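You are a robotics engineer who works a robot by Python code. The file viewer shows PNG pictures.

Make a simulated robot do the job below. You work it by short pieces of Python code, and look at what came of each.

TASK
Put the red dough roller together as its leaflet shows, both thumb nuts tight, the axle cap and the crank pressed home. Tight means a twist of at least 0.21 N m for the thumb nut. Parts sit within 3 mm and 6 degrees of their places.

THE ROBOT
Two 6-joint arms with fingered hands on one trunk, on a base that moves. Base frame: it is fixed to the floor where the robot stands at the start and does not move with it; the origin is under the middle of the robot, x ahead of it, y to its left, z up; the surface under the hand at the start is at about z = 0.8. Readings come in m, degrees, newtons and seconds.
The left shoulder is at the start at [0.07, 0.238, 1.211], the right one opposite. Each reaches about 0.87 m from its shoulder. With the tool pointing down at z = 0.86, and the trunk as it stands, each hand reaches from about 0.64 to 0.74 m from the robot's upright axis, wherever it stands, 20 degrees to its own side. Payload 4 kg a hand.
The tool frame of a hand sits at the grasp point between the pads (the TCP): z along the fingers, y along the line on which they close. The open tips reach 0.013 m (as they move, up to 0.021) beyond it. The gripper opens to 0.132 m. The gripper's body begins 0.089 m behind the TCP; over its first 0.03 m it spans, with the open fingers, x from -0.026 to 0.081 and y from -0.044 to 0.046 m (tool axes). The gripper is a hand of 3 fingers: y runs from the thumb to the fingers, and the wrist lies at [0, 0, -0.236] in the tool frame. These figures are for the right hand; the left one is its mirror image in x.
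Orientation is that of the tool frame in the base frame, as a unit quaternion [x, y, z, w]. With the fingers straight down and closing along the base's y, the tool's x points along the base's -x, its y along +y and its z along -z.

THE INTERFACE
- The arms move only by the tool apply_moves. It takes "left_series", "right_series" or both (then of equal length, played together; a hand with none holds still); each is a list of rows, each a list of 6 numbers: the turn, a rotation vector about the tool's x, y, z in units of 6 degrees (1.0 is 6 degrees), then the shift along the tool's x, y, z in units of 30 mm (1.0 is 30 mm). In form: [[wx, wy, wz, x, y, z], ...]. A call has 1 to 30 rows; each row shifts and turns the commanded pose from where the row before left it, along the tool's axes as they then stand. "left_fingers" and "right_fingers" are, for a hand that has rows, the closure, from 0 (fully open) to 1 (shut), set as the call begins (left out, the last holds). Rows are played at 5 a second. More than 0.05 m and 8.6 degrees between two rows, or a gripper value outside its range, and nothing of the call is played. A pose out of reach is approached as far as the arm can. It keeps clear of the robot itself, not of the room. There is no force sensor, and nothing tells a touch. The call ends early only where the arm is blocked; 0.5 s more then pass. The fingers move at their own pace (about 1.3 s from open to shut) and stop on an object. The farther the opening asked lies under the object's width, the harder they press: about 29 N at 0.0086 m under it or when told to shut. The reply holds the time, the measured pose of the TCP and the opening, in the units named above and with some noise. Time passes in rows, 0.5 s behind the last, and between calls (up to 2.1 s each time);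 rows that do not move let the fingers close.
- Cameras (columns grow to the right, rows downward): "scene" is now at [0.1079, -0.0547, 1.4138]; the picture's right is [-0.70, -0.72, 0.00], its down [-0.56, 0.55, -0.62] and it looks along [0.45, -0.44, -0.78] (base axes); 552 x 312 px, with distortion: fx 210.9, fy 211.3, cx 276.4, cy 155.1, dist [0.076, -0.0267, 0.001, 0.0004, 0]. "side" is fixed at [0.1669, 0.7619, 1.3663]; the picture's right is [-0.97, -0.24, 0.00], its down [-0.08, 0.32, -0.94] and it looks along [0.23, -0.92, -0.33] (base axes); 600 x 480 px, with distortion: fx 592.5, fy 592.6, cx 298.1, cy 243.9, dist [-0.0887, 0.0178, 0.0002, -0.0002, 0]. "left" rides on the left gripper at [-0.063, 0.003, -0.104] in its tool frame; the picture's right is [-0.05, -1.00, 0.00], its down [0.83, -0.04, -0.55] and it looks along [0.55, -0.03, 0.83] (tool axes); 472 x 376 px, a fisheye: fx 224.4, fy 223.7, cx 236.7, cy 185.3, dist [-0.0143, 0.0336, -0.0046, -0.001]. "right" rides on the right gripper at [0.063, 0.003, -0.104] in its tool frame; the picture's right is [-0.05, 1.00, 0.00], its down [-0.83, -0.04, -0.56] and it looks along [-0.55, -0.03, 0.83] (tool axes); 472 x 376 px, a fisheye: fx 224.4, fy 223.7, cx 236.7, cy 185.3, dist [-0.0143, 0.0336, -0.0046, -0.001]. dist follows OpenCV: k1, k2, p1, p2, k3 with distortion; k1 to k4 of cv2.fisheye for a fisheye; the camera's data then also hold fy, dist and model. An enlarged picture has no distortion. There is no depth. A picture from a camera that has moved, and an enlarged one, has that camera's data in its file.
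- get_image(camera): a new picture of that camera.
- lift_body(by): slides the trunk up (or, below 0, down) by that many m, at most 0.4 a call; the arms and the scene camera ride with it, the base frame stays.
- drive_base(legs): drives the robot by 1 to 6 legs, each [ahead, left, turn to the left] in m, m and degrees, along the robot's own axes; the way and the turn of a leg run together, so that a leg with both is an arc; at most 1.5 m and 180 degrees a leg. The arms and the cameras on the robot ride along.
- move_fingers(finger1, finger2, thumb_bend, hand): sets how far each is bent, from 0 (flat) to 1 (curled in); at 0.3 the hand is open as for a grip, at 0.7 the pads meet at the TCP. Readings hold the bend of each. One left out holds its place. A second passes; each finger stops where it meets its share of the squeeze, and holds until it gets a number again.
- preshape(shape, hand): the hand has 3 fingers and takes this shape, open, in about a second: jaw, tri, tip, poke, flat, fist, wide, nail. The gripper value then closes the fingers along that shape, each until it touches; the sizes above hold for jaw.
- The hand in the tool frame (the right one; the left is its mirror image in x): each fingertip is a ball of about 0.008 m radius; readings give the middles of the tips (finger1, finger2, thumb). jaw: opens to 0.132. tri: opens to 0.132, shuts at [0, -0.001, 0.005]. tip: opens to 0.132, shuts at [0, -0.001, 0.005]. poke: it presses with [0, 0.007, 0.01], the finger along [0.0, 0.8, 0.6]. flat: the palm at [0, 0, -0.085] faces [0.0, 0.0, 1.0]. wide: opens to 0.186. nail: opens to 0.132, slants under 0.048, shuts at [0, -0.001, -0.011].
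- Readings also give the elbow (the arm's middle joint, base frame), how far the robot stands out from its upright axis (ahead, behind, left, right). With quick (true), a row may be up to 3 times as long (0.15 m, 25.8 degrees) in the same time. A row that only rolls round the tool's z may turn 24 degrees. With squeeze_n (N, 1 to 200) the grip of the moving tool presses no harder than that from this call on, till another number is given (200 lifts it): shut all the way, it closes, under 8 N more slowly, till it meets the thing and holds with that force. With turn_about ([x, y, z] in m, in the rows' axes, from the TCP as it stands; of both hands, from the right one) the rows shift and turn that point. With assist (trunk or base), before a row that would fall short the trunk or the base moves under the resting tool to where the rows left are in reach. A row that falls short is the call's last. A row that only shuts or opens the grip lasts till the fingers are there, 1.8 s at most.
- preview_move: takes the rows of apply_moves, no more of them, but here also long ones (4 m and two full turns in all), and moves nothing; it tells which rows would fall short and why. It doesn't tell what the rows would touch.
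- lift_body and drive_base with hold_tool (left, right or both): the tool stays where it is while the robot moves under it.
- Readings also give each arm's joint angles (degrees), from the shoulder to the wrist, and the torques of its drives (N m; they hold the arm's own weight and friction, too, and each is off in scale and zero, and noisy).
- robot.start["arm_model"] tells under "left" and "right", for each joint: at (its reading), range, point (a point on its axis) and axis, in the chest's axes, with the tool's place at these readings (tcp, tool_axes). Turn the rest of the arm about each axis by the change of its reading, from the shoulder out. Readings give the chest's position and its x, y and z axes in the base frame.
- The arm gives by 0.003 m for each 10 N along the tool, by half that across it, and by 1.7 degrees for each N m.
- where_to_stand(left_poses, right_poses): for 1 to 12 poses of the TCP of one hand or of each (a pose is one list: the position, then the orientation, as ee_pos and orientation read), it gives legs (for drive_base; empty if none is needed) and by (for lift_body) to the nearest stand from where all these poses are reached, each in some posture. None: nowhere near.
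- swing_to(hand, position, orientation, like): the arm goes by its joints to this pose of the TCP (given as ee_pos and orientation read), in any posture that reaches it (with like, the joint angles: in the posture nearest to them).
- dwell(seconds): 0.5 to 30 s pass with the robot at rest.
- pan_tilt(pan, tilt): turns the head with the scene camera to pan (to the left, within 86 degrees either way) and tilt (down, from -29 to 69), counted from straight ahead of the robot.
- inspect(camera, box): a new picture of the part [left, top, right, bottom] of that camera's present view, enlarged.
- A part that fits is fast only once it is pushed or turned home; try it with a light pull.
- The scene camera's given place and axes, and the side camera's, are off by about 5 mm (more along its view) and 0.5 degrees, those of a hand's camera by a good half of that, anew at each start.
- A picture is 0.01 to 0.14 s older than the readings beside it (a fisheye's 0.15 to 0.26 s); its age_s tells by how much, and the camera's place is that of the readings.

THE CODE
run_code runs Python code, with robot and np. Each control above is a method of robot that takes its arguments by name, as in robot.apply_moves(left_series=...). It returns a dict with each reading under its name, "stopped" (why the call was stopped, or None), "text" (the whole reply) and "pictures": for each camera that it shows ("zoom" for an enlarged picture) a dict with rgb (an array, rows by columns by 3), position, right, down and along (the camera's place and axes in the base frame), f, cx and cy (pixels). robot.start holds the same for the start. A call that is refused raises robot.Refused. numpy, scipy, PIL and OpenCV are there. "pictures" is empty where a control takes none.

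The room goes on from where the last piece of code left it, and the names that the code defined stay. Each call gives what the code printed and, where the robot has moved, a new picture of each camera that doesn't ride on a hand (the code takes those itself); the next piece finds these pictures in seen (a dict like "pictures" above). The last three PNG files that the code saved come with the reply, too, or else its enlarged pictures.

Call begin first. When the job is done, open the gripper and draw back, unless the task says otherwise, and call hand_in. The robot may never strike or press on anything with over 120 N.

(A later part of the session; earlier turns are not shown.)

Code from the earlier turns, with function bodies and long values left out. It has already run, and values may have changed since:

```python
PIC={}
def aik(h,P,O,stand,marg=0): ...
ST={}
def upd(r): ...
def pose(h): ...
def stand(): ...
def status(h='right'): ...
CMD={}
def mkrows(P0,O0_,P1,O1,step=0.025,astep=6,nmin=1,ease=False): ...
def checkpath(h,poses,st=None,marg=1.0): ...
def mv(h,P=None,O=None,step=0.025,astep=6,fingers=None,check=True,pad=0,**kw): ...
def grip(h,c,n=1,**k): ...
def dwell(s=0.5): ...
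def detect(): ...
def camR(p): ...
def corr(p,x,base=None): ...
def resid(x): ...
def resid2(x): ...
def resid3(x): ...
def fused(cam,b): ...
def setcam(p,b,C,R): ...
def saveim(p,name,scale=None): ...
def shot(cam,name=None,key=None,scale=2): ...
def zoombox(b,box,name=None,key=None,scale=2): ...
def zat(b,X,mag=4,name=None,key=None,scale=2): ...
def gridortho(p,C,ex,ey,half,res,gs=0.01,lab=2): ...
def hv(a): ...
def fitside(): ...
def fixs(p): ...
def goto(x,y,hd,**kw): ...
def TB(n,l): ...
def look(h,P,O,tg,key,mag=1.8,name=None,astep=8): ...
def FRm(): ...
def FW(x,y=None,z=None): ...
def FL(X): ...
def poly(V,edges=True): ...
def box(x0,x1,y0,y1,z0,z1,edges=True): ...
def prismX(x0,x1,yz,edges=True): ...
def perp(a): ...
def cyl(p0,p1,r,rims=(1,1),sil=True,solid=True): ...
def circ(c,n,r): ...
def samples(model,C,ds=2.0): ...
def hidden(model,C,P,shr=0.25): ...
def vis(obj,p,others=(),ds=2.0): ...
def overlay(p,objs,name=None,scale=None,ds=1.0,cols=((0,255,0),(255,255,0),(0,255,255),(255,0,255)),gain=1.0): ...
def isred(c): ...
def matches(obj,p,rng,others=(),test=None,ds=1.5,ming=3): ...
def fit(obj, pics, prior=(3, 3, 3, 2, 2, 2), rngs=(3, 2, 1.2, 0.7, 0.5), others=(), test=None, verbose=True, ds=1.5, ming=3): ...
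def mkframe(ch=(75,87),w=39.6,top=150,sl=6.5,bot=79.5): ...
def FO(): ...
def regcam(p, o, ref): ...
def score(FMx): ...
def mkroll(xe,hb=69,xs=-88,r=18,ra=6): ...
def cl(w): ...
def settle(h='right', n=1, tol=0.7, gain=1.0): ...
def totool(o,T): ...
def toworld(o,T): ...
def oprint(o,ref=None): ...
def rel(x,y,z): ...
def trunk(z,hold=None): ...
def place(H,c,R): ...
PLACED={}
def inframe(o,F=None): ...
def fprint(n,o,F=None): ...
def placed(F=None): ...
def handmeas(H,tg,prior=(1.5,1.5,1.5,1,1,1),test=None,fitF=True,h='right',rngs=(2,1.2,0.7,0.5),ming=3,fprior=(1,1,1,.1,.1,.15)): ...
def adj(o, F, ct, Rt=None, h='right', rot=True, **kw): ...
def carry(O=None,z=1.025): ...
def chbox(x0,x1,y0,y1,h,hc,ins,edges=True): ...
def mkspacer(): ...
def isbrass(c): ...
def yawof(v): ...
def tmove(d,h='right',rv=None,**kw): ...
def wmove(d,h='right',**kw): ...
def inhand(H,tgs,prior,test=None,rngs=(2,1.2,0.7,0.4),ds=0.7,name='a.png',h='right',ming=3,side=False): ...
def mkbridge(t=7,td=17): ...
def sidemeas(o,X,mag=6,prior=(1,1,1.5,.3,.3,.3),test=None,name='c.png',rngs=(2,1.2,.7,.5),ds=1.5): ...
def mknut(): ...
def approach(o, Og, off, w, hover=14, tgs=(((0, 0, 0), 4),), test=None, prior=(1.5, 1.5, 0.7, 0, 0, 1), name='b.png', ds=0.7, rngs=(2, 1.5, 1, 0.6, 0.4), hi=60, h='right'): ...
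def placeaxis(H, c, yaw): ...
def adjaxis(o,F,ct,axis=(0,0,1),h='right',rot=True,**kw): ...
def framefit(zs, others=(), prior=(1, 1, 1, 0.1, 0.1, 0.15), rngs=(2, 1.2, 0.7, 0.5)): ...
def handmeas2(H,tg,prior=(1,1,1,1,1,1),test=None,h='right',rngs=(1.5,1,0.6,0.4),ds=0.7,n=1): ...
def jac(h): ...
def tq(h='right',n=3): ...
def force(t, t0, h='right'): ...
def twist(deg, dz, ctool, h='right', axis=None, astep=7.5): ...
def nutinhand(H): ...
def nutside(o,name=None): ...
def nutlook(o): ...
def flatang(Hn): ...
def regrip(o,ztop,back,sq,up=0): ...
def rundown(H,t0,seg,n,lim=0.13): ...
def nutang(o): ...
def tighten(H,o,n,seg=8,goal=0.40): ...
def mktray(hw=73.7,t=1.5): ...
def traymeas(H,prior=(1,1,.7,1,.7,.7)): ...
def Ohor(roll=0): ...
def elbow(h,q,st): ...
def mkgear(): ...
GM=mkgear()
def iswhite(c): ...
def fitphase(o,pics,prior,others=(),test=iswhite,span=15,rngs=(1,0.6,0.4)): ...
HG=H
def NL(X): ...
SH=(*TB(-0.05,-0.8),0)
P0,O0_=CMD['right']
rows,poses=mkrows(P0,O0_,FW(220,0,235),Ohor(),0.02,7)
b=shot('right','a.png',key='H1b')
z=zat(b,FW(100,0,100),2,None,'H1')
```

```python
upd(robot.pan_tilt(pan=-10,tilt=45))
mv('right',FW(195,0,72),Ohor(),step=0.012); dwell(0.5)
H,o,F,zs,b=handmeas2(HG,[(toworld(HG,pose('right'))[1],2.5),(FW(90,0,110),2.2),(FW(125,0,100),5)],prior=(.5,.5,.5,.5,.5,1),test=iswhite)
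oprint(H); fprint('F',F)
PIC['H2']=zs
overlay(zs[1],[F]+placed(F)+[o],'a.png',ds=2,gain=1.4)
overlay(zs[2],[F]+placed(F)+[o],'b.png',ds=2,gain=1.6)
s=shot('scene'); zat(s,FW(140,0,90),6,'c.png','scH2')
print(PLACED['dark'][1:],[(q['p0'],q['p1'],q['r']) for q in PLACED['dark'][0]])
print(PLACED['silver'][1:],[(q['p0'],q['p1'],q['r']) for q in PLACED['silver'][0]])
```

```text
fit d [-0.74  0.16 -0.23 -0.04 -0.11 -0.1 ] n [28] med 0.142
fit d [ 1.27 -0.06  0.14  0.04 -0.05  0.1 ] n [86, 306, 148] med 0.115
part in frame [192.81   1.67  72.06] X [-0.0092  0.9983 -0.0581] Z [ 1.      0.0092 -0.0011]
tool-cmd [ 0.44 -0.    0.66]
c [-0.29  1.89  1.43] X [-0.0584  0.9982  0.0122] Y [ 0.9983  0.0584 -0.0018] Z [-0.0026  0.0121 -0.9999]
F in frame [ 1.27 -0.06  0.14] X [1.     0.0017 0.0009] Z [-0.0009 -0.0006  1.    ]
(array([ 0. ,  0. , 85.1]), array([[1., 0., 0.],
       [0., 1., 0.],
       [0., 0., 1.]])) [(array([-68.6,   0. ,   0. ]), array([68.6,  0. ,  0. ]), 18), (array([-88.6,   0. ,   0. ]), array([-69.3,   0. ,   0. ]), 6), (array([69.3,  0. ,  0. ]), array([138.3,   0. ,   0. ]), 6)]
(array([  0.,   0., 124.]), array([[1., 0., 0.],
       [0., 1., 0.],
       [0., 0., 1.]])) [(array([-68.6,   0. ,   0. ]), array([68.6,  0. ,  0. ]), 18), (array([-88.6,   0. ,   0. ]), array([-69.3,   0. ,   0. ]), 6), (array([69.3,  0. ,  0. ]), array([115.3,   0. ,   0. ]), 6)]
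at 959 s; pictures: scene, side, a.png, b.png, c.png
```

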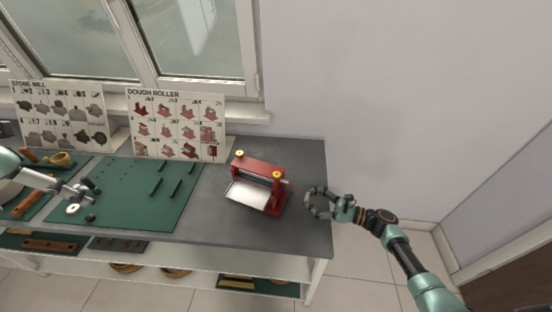

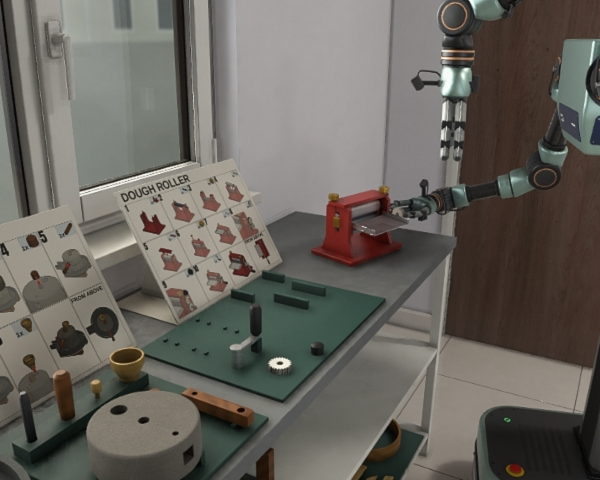

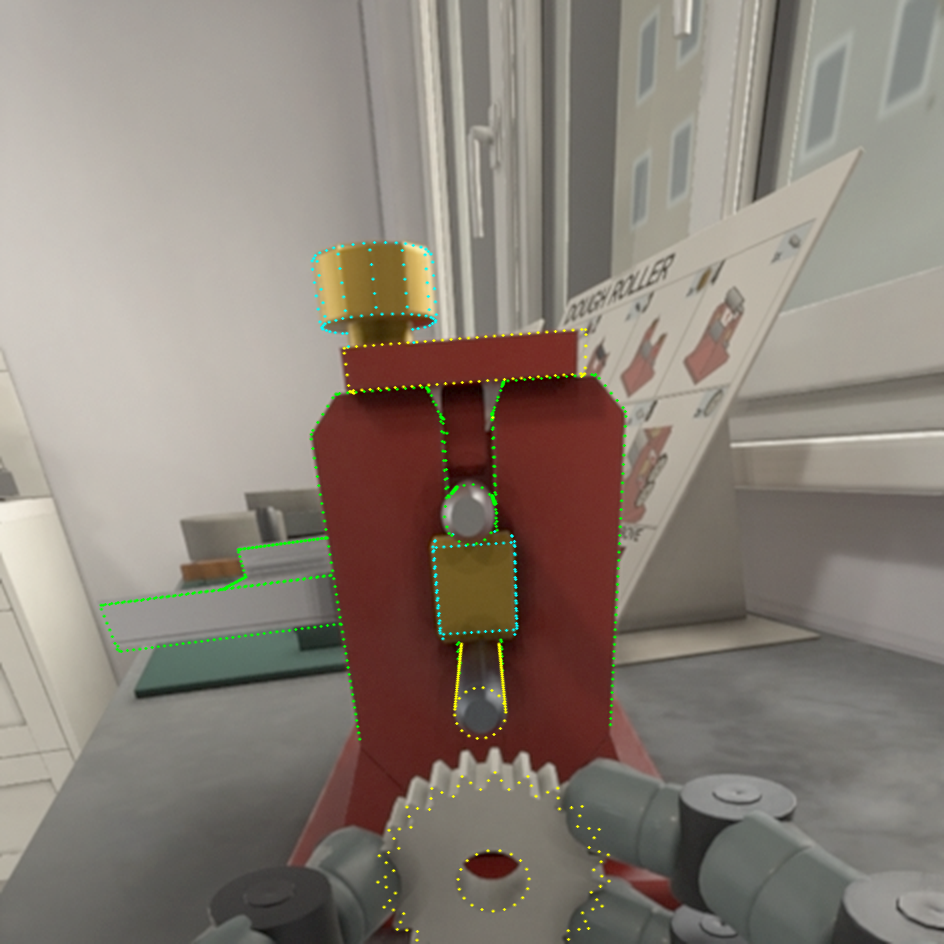

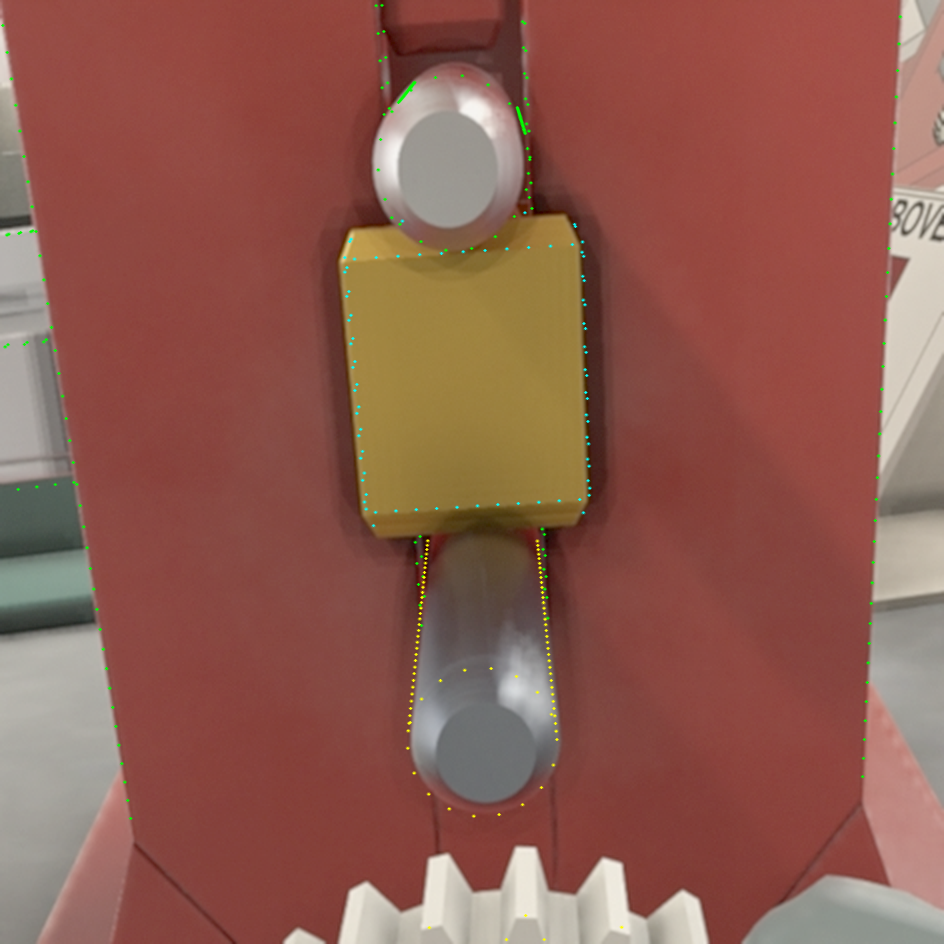

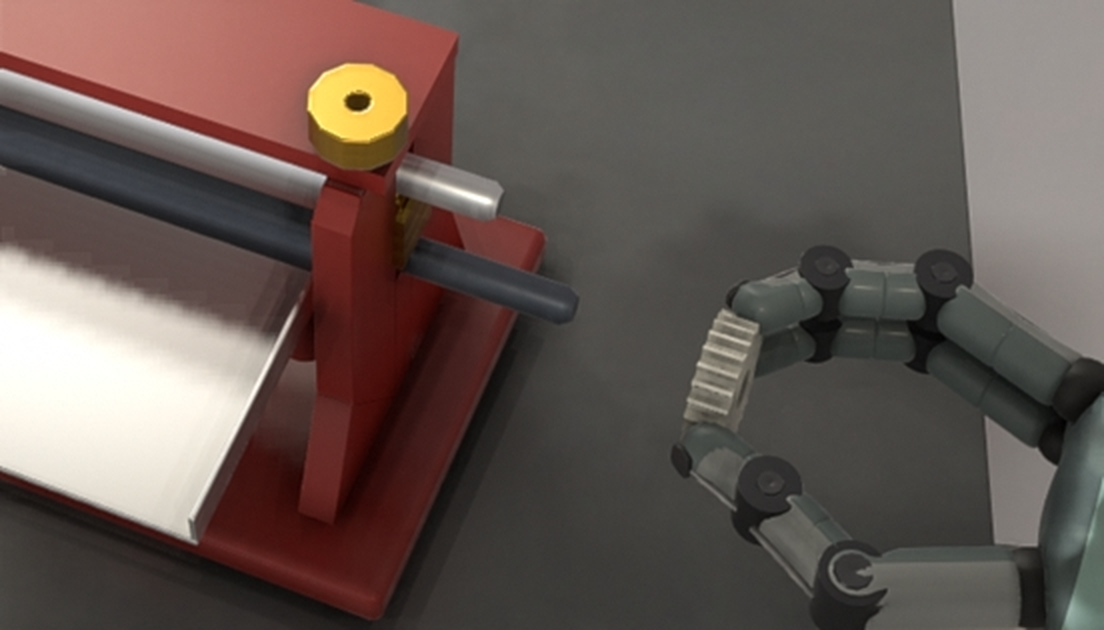

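```python
def isgrey(c): return (c.min(-1)>70)&(c[...,0]<1.3*c[...,2])&(c[...,0]>c[...,1])
def gmeas(H,prior=(.6,.6,.6,.6,.6,1.5),name='a.png',rngs=(1.2,.8,.5,.35)):
    oc=toworld(H,pose('right'))[1]
    H,o,F,zs,b=handmeas2(H,[(oc,2.6),(FW(90,0,115),1.8)],prior=prior,test=isgrey,rngs=rngs)
    oprint(H)
    if name: overlay(zs[0],[o,F]+placed(F),name,ds=1,gain=1.4)
    return H,o,F,zs,b
adjaxis(o,F,(162,0,85.1),axis=(1,0,0),step=0.012)
H,o,F,zs,b=gmeas(H)
print(ST['right_fingertips'])
s=shot('scene'); zat(s,FW(140,0,90),6,'c.png','scH3')
```

```text
fit d [ 0.09 -0.53 -0.37 -0.52 -0.45 -1.15] n [241] med 0.047
fit d [-0.08 -0.86 -0.28 -0.04 -0.03 -0.03] n [87, 342] med 0.113
part in frame [161.18   0.68  85.67] X [-0.0042  0.997  -0.0771] Z [1.     0.0049 0.0081]
tool-cmd [-1.31 -0.41  1.27]
c [-0.82  1.94  1.8 ] X [-0.0784  0.9969  0.0043] Y [0.9969 0.0784 0.0075] Z [ 0.0071  0.0049 -1.    ]
[[0.0118, 0.0224, 0.0046], [-0.0116, 0.0229, 0.005], [0.0, -0.0227, 0.0053]]
at 960 s; pictures: scene, side, a.png, c.png
```

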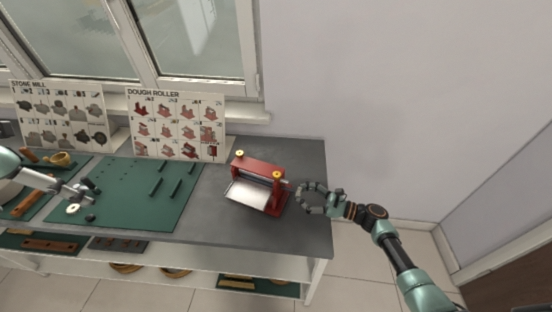

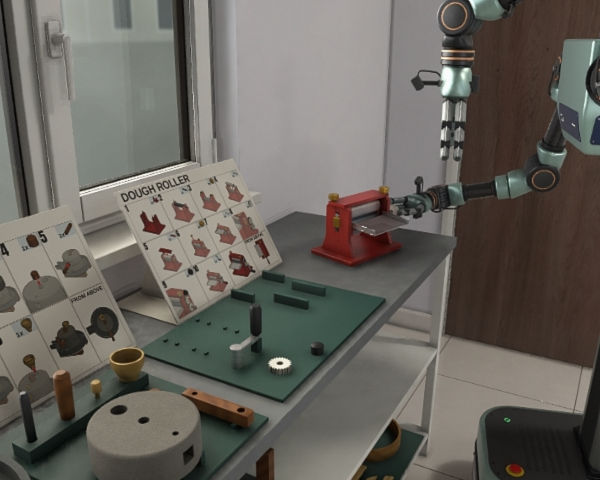

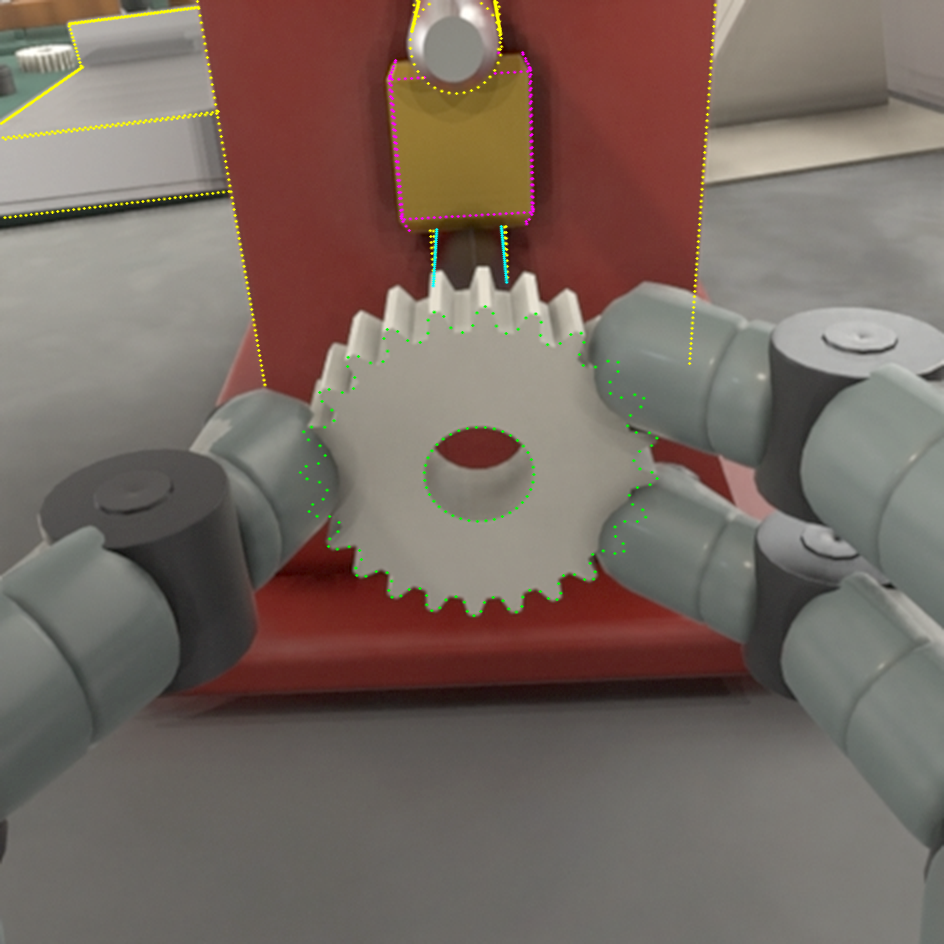

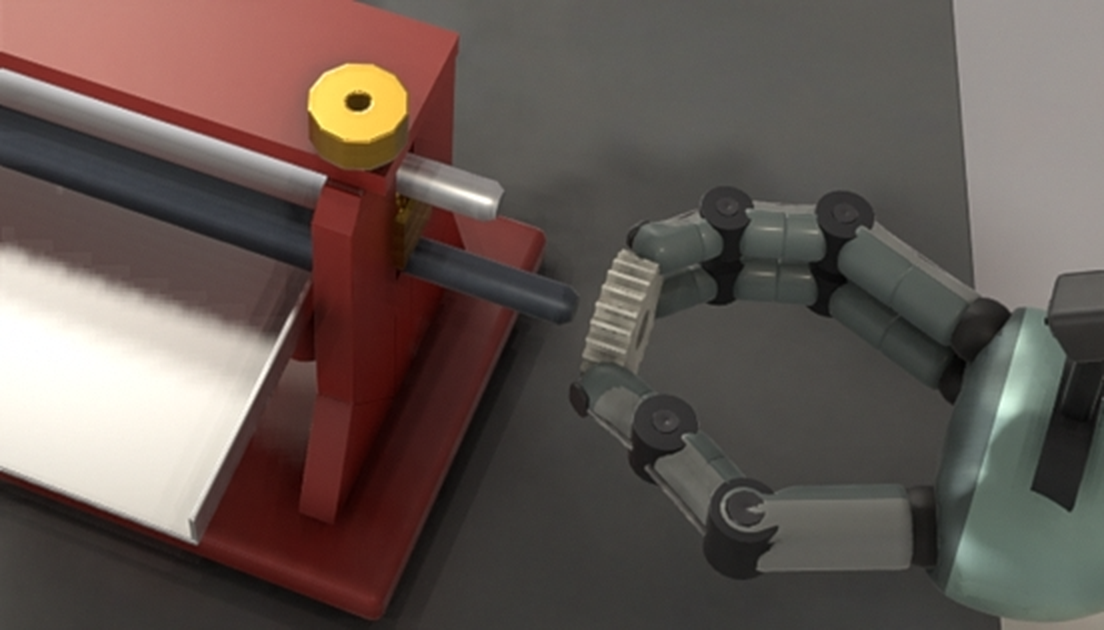

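```python
print(list(PIC.keys()))
import glob,os
print(sorted(glob.glob('*.png')))
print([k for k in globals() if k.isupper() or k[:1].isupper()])
```

```text
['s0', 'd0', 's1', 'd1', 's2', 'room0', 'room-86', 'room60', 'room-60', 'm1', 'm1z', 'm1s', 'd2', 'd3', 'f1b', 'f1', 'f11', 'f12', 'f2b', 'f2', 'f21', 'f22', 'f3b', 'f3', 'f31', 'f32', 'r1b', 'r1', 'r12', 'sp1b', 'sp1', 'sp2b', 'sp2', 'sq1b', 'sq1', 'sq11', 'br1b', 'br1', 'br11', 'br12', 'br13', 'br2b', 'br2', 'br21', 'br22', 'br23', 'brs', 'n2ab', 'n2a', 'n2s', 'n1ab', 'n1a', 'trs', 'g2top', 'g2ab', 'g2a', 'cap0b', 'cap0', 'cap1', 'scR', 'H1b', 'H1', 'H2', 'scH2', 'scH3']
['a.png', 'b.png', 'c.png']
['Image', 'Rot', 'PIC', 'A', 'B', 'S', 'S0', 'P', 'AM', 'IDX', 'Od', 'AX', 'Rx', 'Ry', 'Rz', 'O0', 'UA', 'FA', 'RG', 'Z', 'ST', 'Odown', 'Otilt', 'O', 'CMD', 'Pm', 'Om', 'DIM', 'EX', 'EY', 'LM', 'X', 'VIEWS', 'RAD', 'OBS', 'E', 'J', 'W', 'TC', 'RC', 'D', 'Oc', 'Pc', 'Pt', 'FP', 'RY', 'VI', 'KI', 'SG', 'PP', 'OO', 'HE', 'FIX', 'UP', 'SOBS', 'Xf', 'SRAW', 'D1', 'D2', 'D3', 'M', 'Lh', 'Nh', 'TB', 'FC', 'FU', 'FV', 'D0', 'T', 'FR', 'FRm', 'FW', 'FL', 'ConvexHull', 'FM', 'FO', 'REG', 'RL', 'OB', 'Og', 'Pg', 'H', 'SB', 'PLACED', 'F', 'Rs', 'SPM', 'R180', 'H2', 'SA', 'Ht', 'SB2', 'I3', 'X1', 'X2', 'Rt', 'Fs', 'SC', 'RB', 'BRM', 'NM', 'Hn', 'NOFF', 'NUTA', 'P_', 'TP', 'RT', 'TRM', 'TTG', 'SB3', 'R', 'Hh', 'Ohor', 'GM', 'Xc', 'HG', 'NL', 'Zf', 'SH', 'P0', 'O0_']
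at 960 s; pictures: none, as the robot has not moved
```

```python
s=shot('side')
zoombox(s,[205,200,285,285],'a.png',None,2)
zoombox(s,[155,255,245,325],'b.png',None,2)
sc=shot('scene'); zoombox(sc,[160,110,240,170],'c.png',None,2);
```

```text
at 960 s; pictures: a.png, b.png, c.png
```

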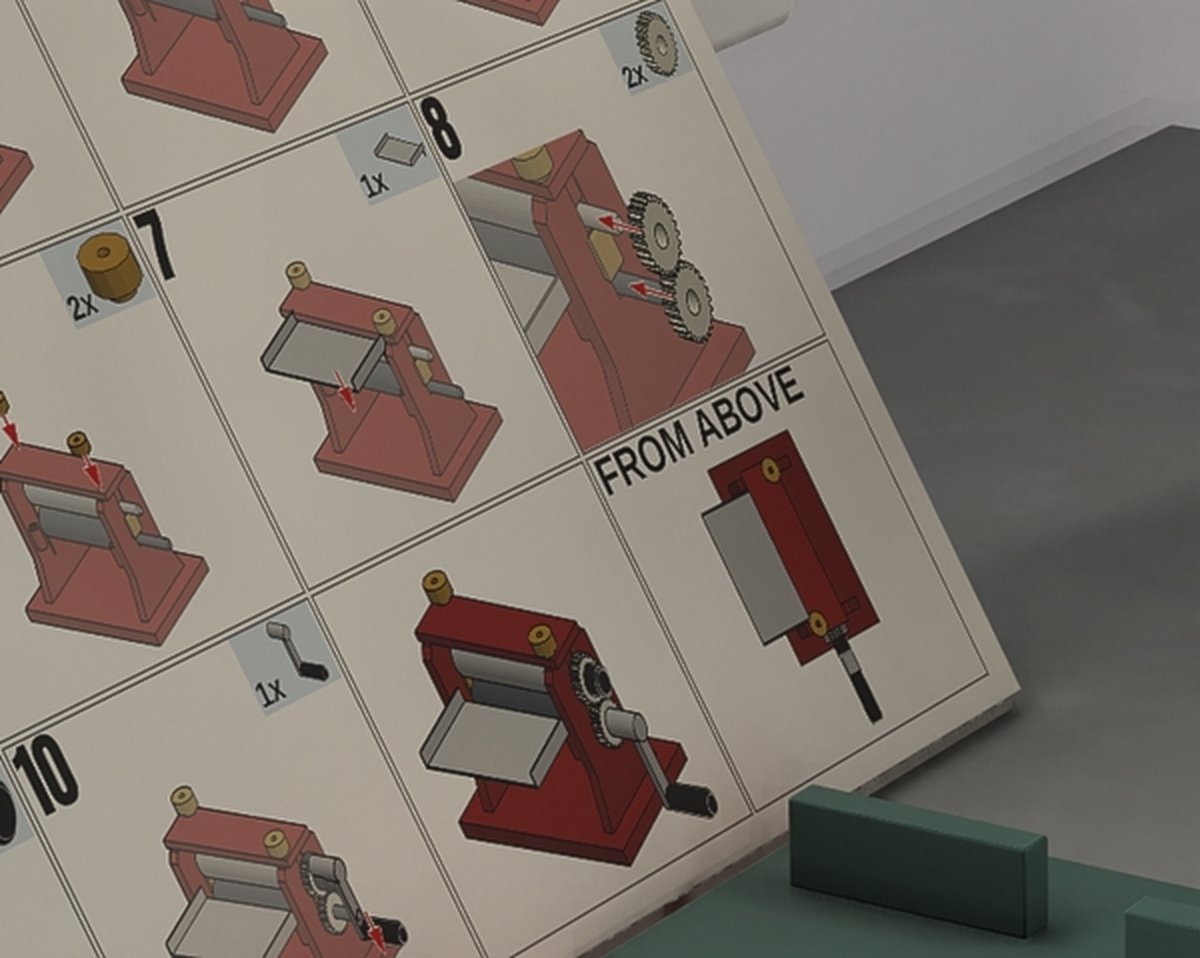

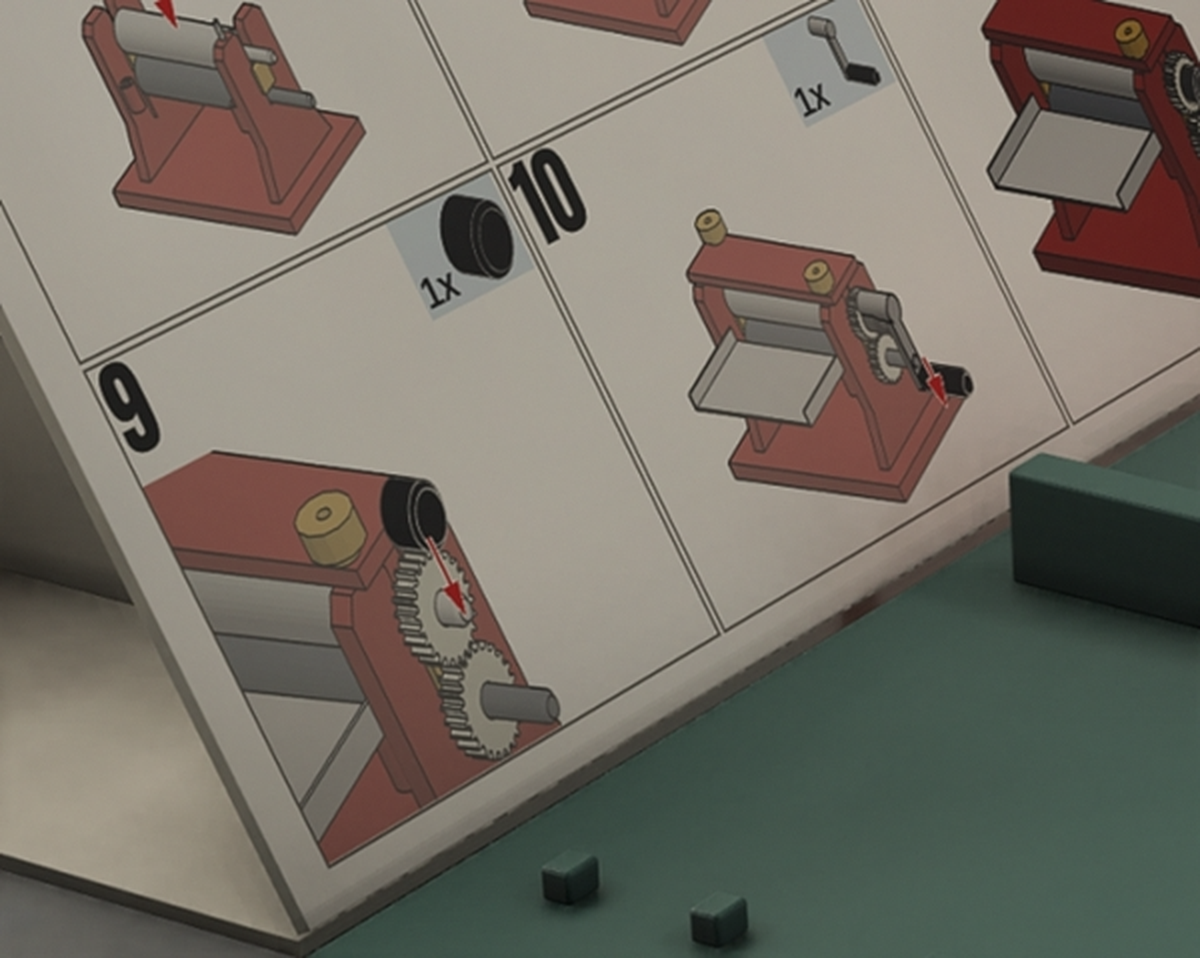

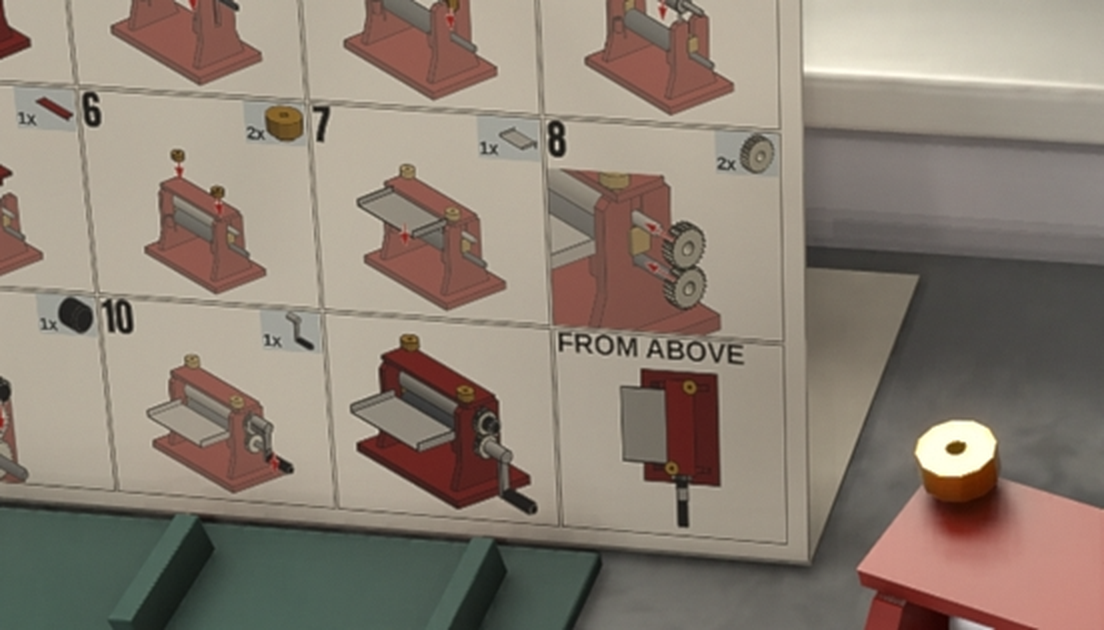

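```python
def GR(ph): # gear pose in frame: Z along +X, tooth axis at ph deg from +Y toward +Z
    a=np.radians(ph); x=np.array([0,np.cos(a),np.sin(a)]); z=np.array([1.,0,0]); return np.stack([x,np.cross(z,x),z],1)
adj(o,F,(157,-0.05,85.1),GR(-3.75),step=0.006)
H,o,F,zs,b=gmeas(H,name=None)
t0=tq()
adj(o,F,(149,-0.05,85.1),GR(-3.75),rot=False,step=0.002)
H,o,F,zs,b=gmeas(H); print(force(tq(),t0))
s=shot('scene'); zat(s,FW(140,0,90),6,'c.png')
```

```text
fit d [ 0.01 -0.1  -0.16 -0.2  -0.07  0.03] n [223] med 0.049
fit d [ 0.91 -0.51  0.62 -0.04  0.   -0.04] n [87, 326] med 0.136
part in frame [156.46  -0.26  84.54] X [ 0.0061  0.9979 -0.0651] Z [ 1.     -0.0061  0.0007]
tool-cmd [-0.65 -0.31  1.64]
c [-0.92  1.95  1.96] X [-0.0778  0.997   0.0032] Y [0.9969 0.0778 0.011 ] Z [ 0.0107  0.004  -0.9999]
fit d [ 0.08 -0.05 -0.05 -0.06 -0.04 -0.  ] n [235] med 0.045
fit d [-0.11 -0.58 -0.17 -0.06  0.01 -0.  ] n [88, 312] med 0.123
part in frame [148.53  -0.03  84.82] X [ 0.008   0.9978 -0.0652] Z [ 1.     -0.0079  0.0025]
tool-cmd [-2.09 -0.32  0.61]
c [-0.98  2.03  2.01] X [-0.0779  0.997   0.0025] Y [0.9969 0.0778 0.012 ] Z [ 0.0118  0.0035 -0.9999]
[1.2 0.6 0.1]
at 966 s; pictures: scene, side, a.png, c.png
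```

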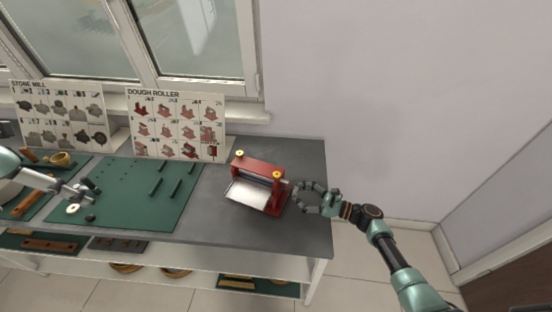

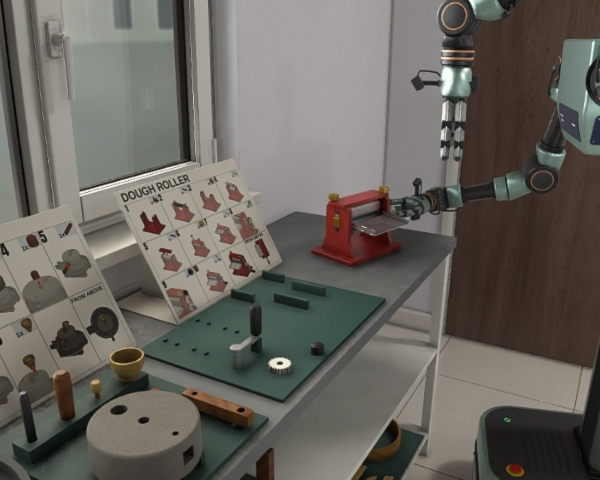

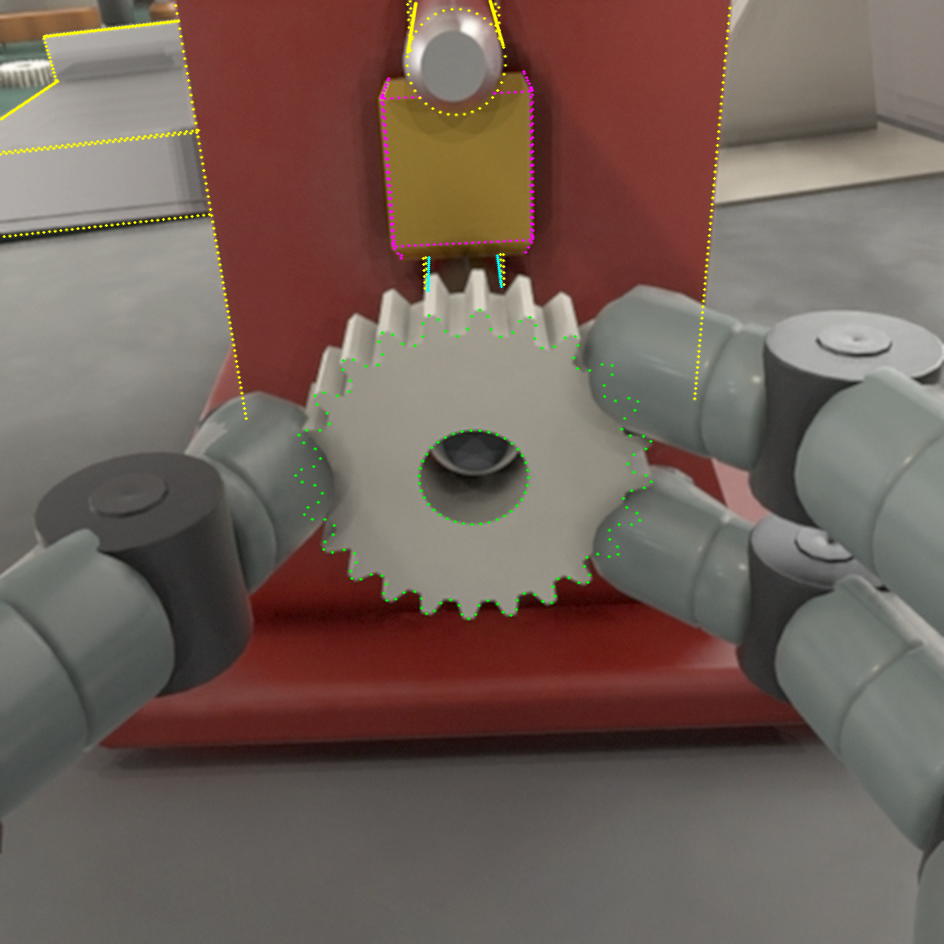

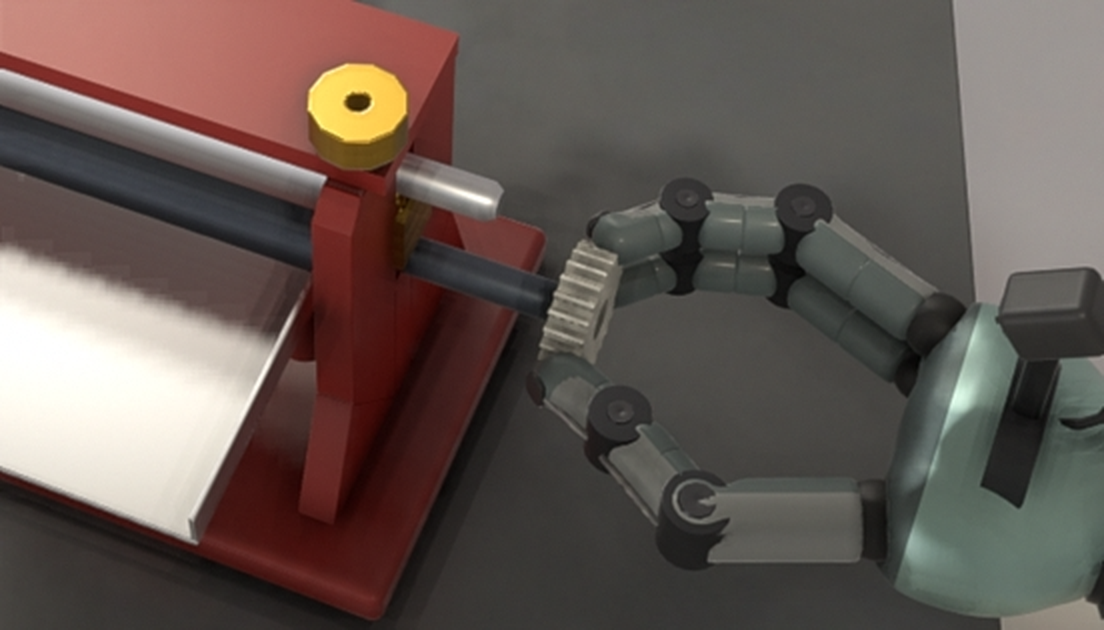

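```python
def fmove(d,h='right',**k): return wmove(FRm()@np.array(d,float),h,**k)
for Xt in (136,121,107):
    c,_=inframe(o,F); fmove([Xt-c[0],-0.05-c[1]*0.5,(85.0-c[2])*0.5],step=0.003)
    H,o,F,zs,b=gmeas(H); f=force(tq(),t0); print('force',f)
    if abs(inframe(o,F)[0][0]-Xt)>2.5: print('resist'); break
s=shot('scene'); zat(s,FW(140,0,90),6,'c.png')
```

```text
fit d [ 0.04  0.13  0.12  0.11  0.17 -0.1 ] n [206] med 0.048
fit d [ 0.61 -0.18 -0.19 -0.1   0.01  0.01] n [81, 300] med 0.121
part in frame [137.16   0.26  84.75] X [ 0.0038  0.9977 -0.0674] Z [ 1.     -0.0039 -0.0004]
tool-cmd [-0.34  0.45  0.31]
c [-0.86  2.07  1.88] X [-0.0797  0.9968  0.0056] Y [0.9968 0.0796 0.0101] Z [ 0.0096  0.0064 -0.9999]
force [ 1.9 -0.   0.3]
fit d [ 0.12  0.16  0.1  -0.07  0.23 -0.13] n [143] med 0.039
fit d [ 0.36 -0.63  0.63 -0.03  0.01  0.01] n [80, 289] med 0.099
part in frame [120.06   0.21  84.82] X [-0.0011  0.9976 -0.0693] Z [1.     0.0011 0.0002]
tool-cmd [-1.63 -0.1   0.92]
c [-0.71  2.21  1.79] X [-0.082   0.9966  0.0096] Y [0.9966 0.0819 0.0112] Z [ 0.0104  0.0104 -0.9999]
force [3.2 0.1 0.5]
fit d [ 0.05  0.01  0.19  0.29  0.16 -0.19] n [109] med 0.028
fit d [ 0.15 -1.21  0.15  0.    0.04  0.01] n [79, 261] med 0.088
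part in frame [108.45  -0.07  84.92] X [-0.0035  0.9974 -0.0723] Z [ 1.      0.0032 -0.0053]
tool-cmd [-0.52 -0.92  0.38]
c [-0.7   2.26  1.59] X [-0.0853  0.9963  0.0123] Y [0.9963 0.0852 0.0062] Z [ 0.0052  0.0128 -0.9999]
force [5.  1.7 0.8]
at 976 s; pictures: scene, side, a.png, c.png
```

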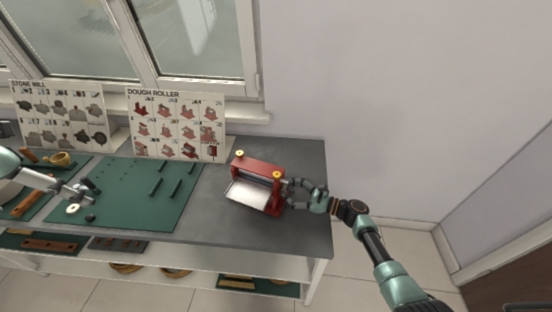

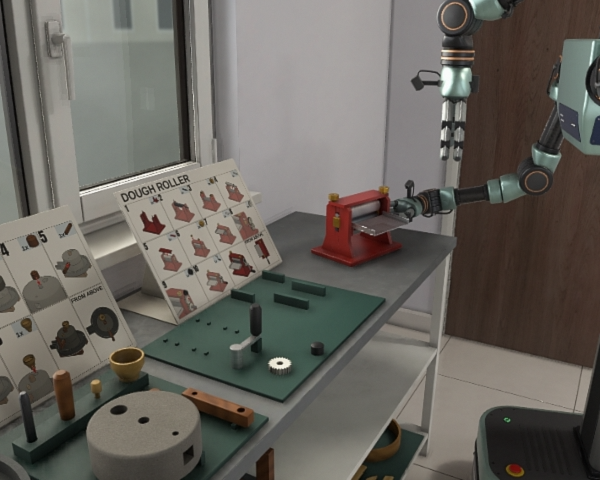

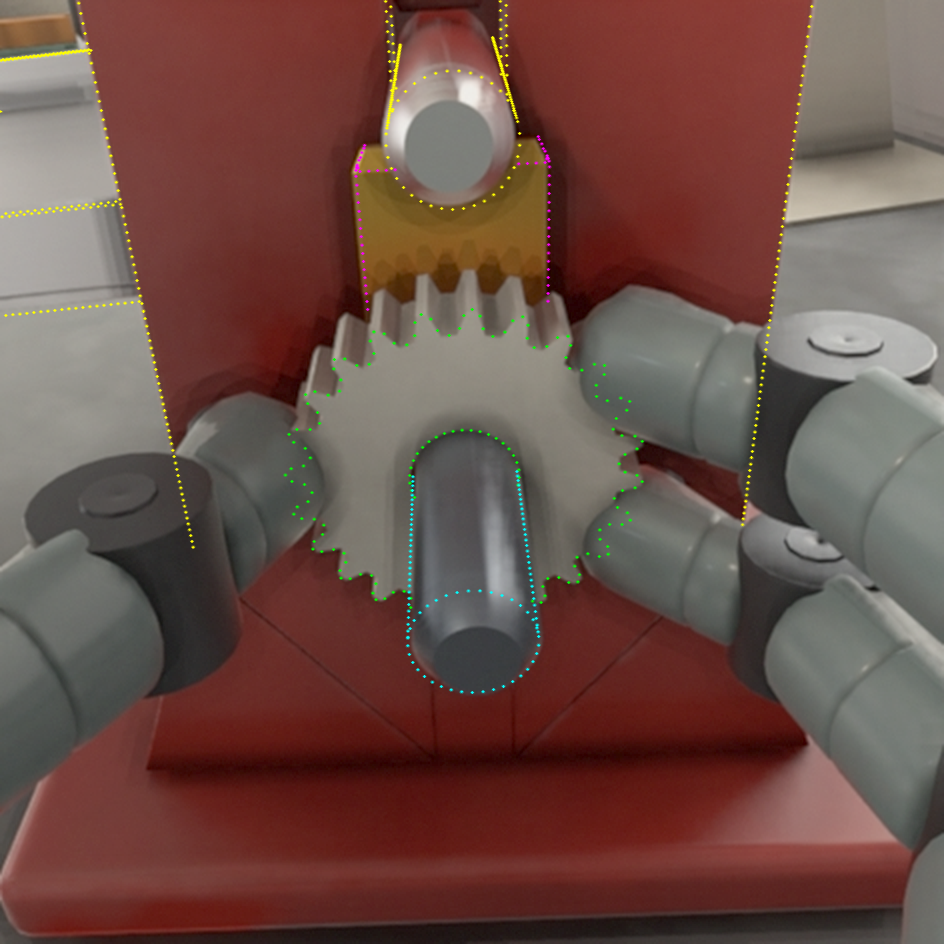

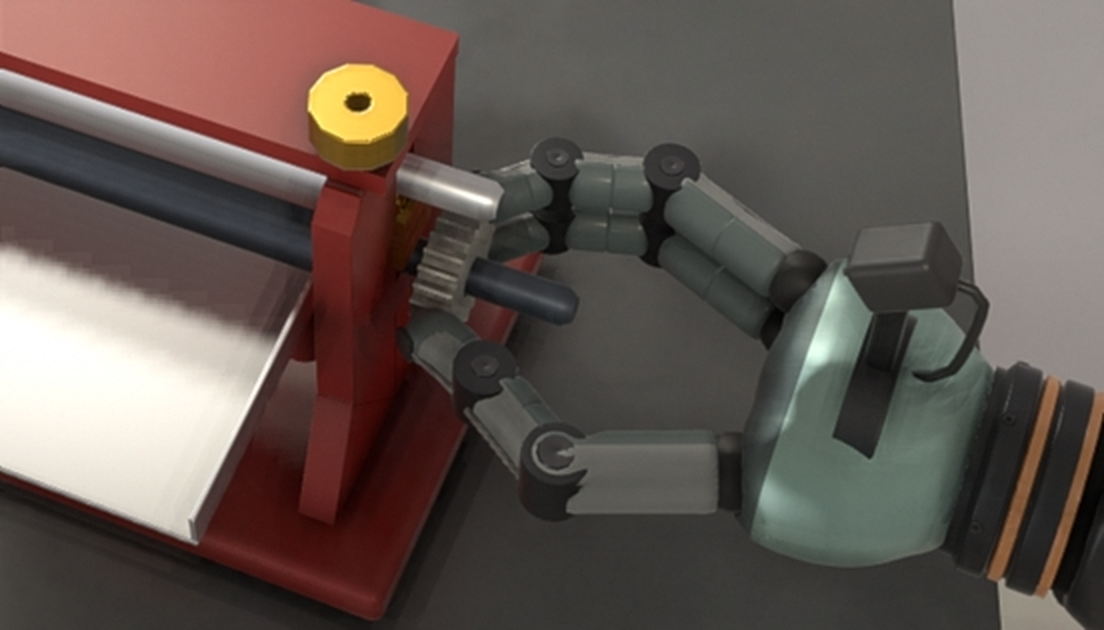

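```python
t0=tq()
fmove([-4.5,0,0],step=0.0015)
H,o,F,zs,b=gmeas(H); print('force',force(tq(),t0))
fmove([-2,0,0],step=0.001)
H,o,F,zs,b=gmeas(H); print('force',force(tq(),t0))
s=shot('scene'); zat(s,FW(100,0,90),6,'c.png')
```

```text
fit d [ 0.01  0.03  0.02  0.22  0.07 -0.07] n [102] med 0.025
fit d [ 0.43 -0.03 -0.02 -0.1   0.02  0.03] n [83, 268] med 0.081
part in frame [103.95  -0.16  84.95] X [-0.0032  0.9973 -0.0735] Z [ 1.      0.0026 -0.0087]
tool-cmd [-0.32  0.36  0.26]
c [-0.68  2.27  1.57] X [-0.0865  0.9962  0.0134] Y [0.9962 0.0865 0.0024] Z [ 0.0013  0.0136 -0.9999]
force [-0.1 -0.6 -0.3]
fit d [-0.07 -0.17  0.16  1.16  0.01  0.08] n [119] med 0.031
fit d [-0.05 -0.96  0.06 -0.03  0.03 -0.01] n [75, 270] med 0.083
part in frame [102.57   0.1   84.72] X [-0.0043  0.9974 -0.0718] Z [ 0.9996  0.0022 -0.029 ]
tool-cmd [-0.32 -0.41  0.25]
c [-0.84  2.19  1.41] X [-0.0851  0.9963  0.0137] Y [ 0.9962  0.0854 -0.0178] Z [-0.0189  0.0121 -0.9997]
force [ 3.1 -1.8 -0.4]
at 983 s; pictures: scene, side, a.png, c.png
```

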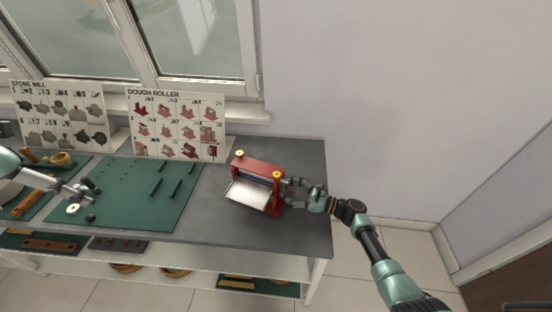

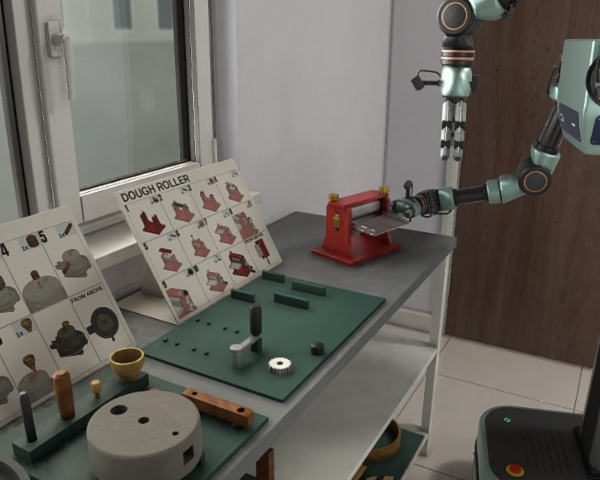

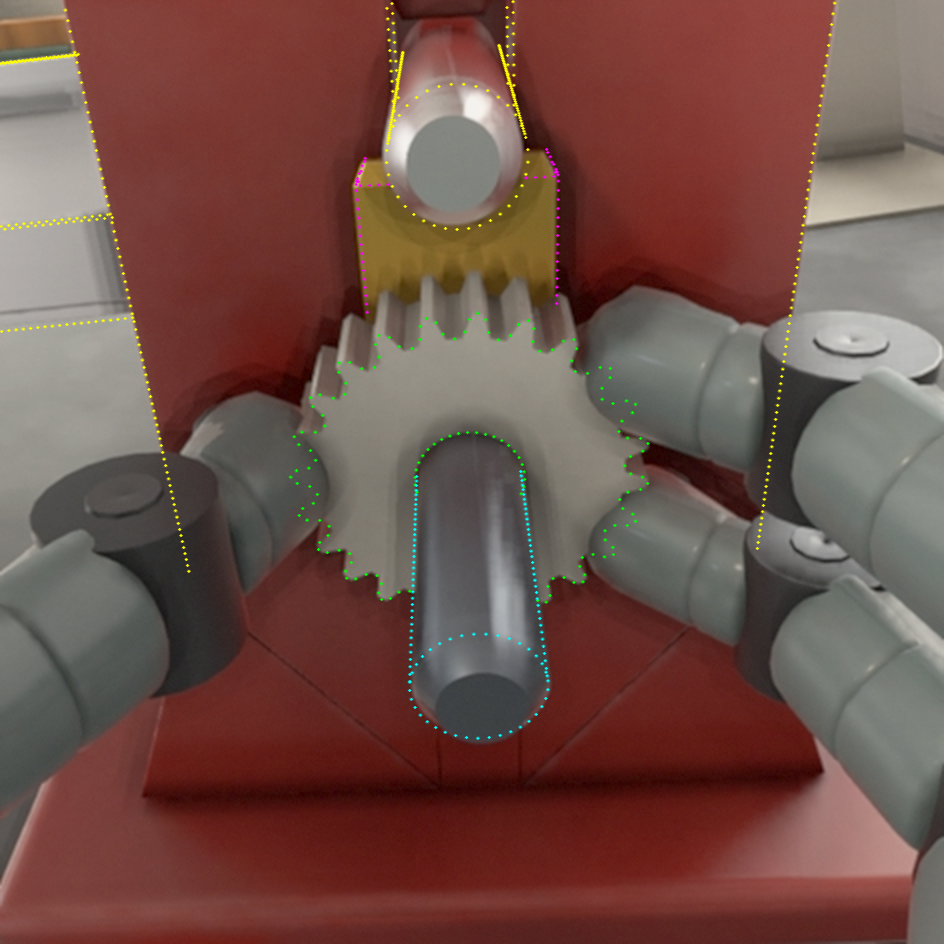

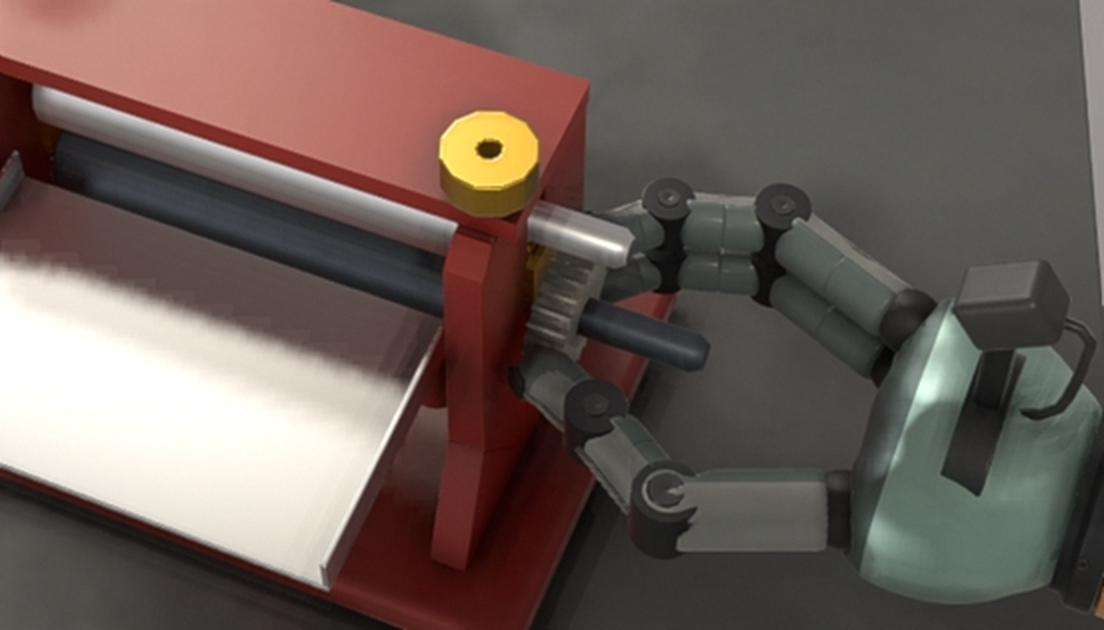

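```python
fmove([0.8,0,0.1],step=0.001)
grip('right',cl(0.050),2); print(ST['right_fingertips'])
fmove([25,0,0],step=0.006); fmove([30,0,5],step=0.012); dwell(0.5)
b=shot('right'); zs=[zat(b,FW(103,0,85),3.5),zat(b,FW(90,0,115),1.8)]
F=framefit(zs,[o]); g=(GM,F[1]+F[2]@np.array([0.103,0,0.0849]),F[2]@GR(-4))
g=fitphase(g,zs[:1],(.5,.5,1,.5,.5,2),others=[F]+placed(F),test=isgrey); fprint('gear',g,F)
overlay(zs[0],[g,F]+placed(F),'a.png',ds=1.2,gain=1.4)
s=shot('scene'); zat(s,FW(100,0,90),6,'c.png')
```

```text
[[0.0122, 0.0331, 0.0052], [-0.0126, 0.033, 0.0049], [0.0, -0.0342, 0.0041]]
fit d [ 0.9  -1.16 -0.35 -0.03 -0.08 -0.03] n [117, 281] med 0.126
phase n 219
gear in frame [102.85   0.23  84.75] X [-0.0024  0.998  -0.0632] Z [ 1.      0.0024 -0.0011]
at 988 s; pictures: scene, side, a.png, c.png
```

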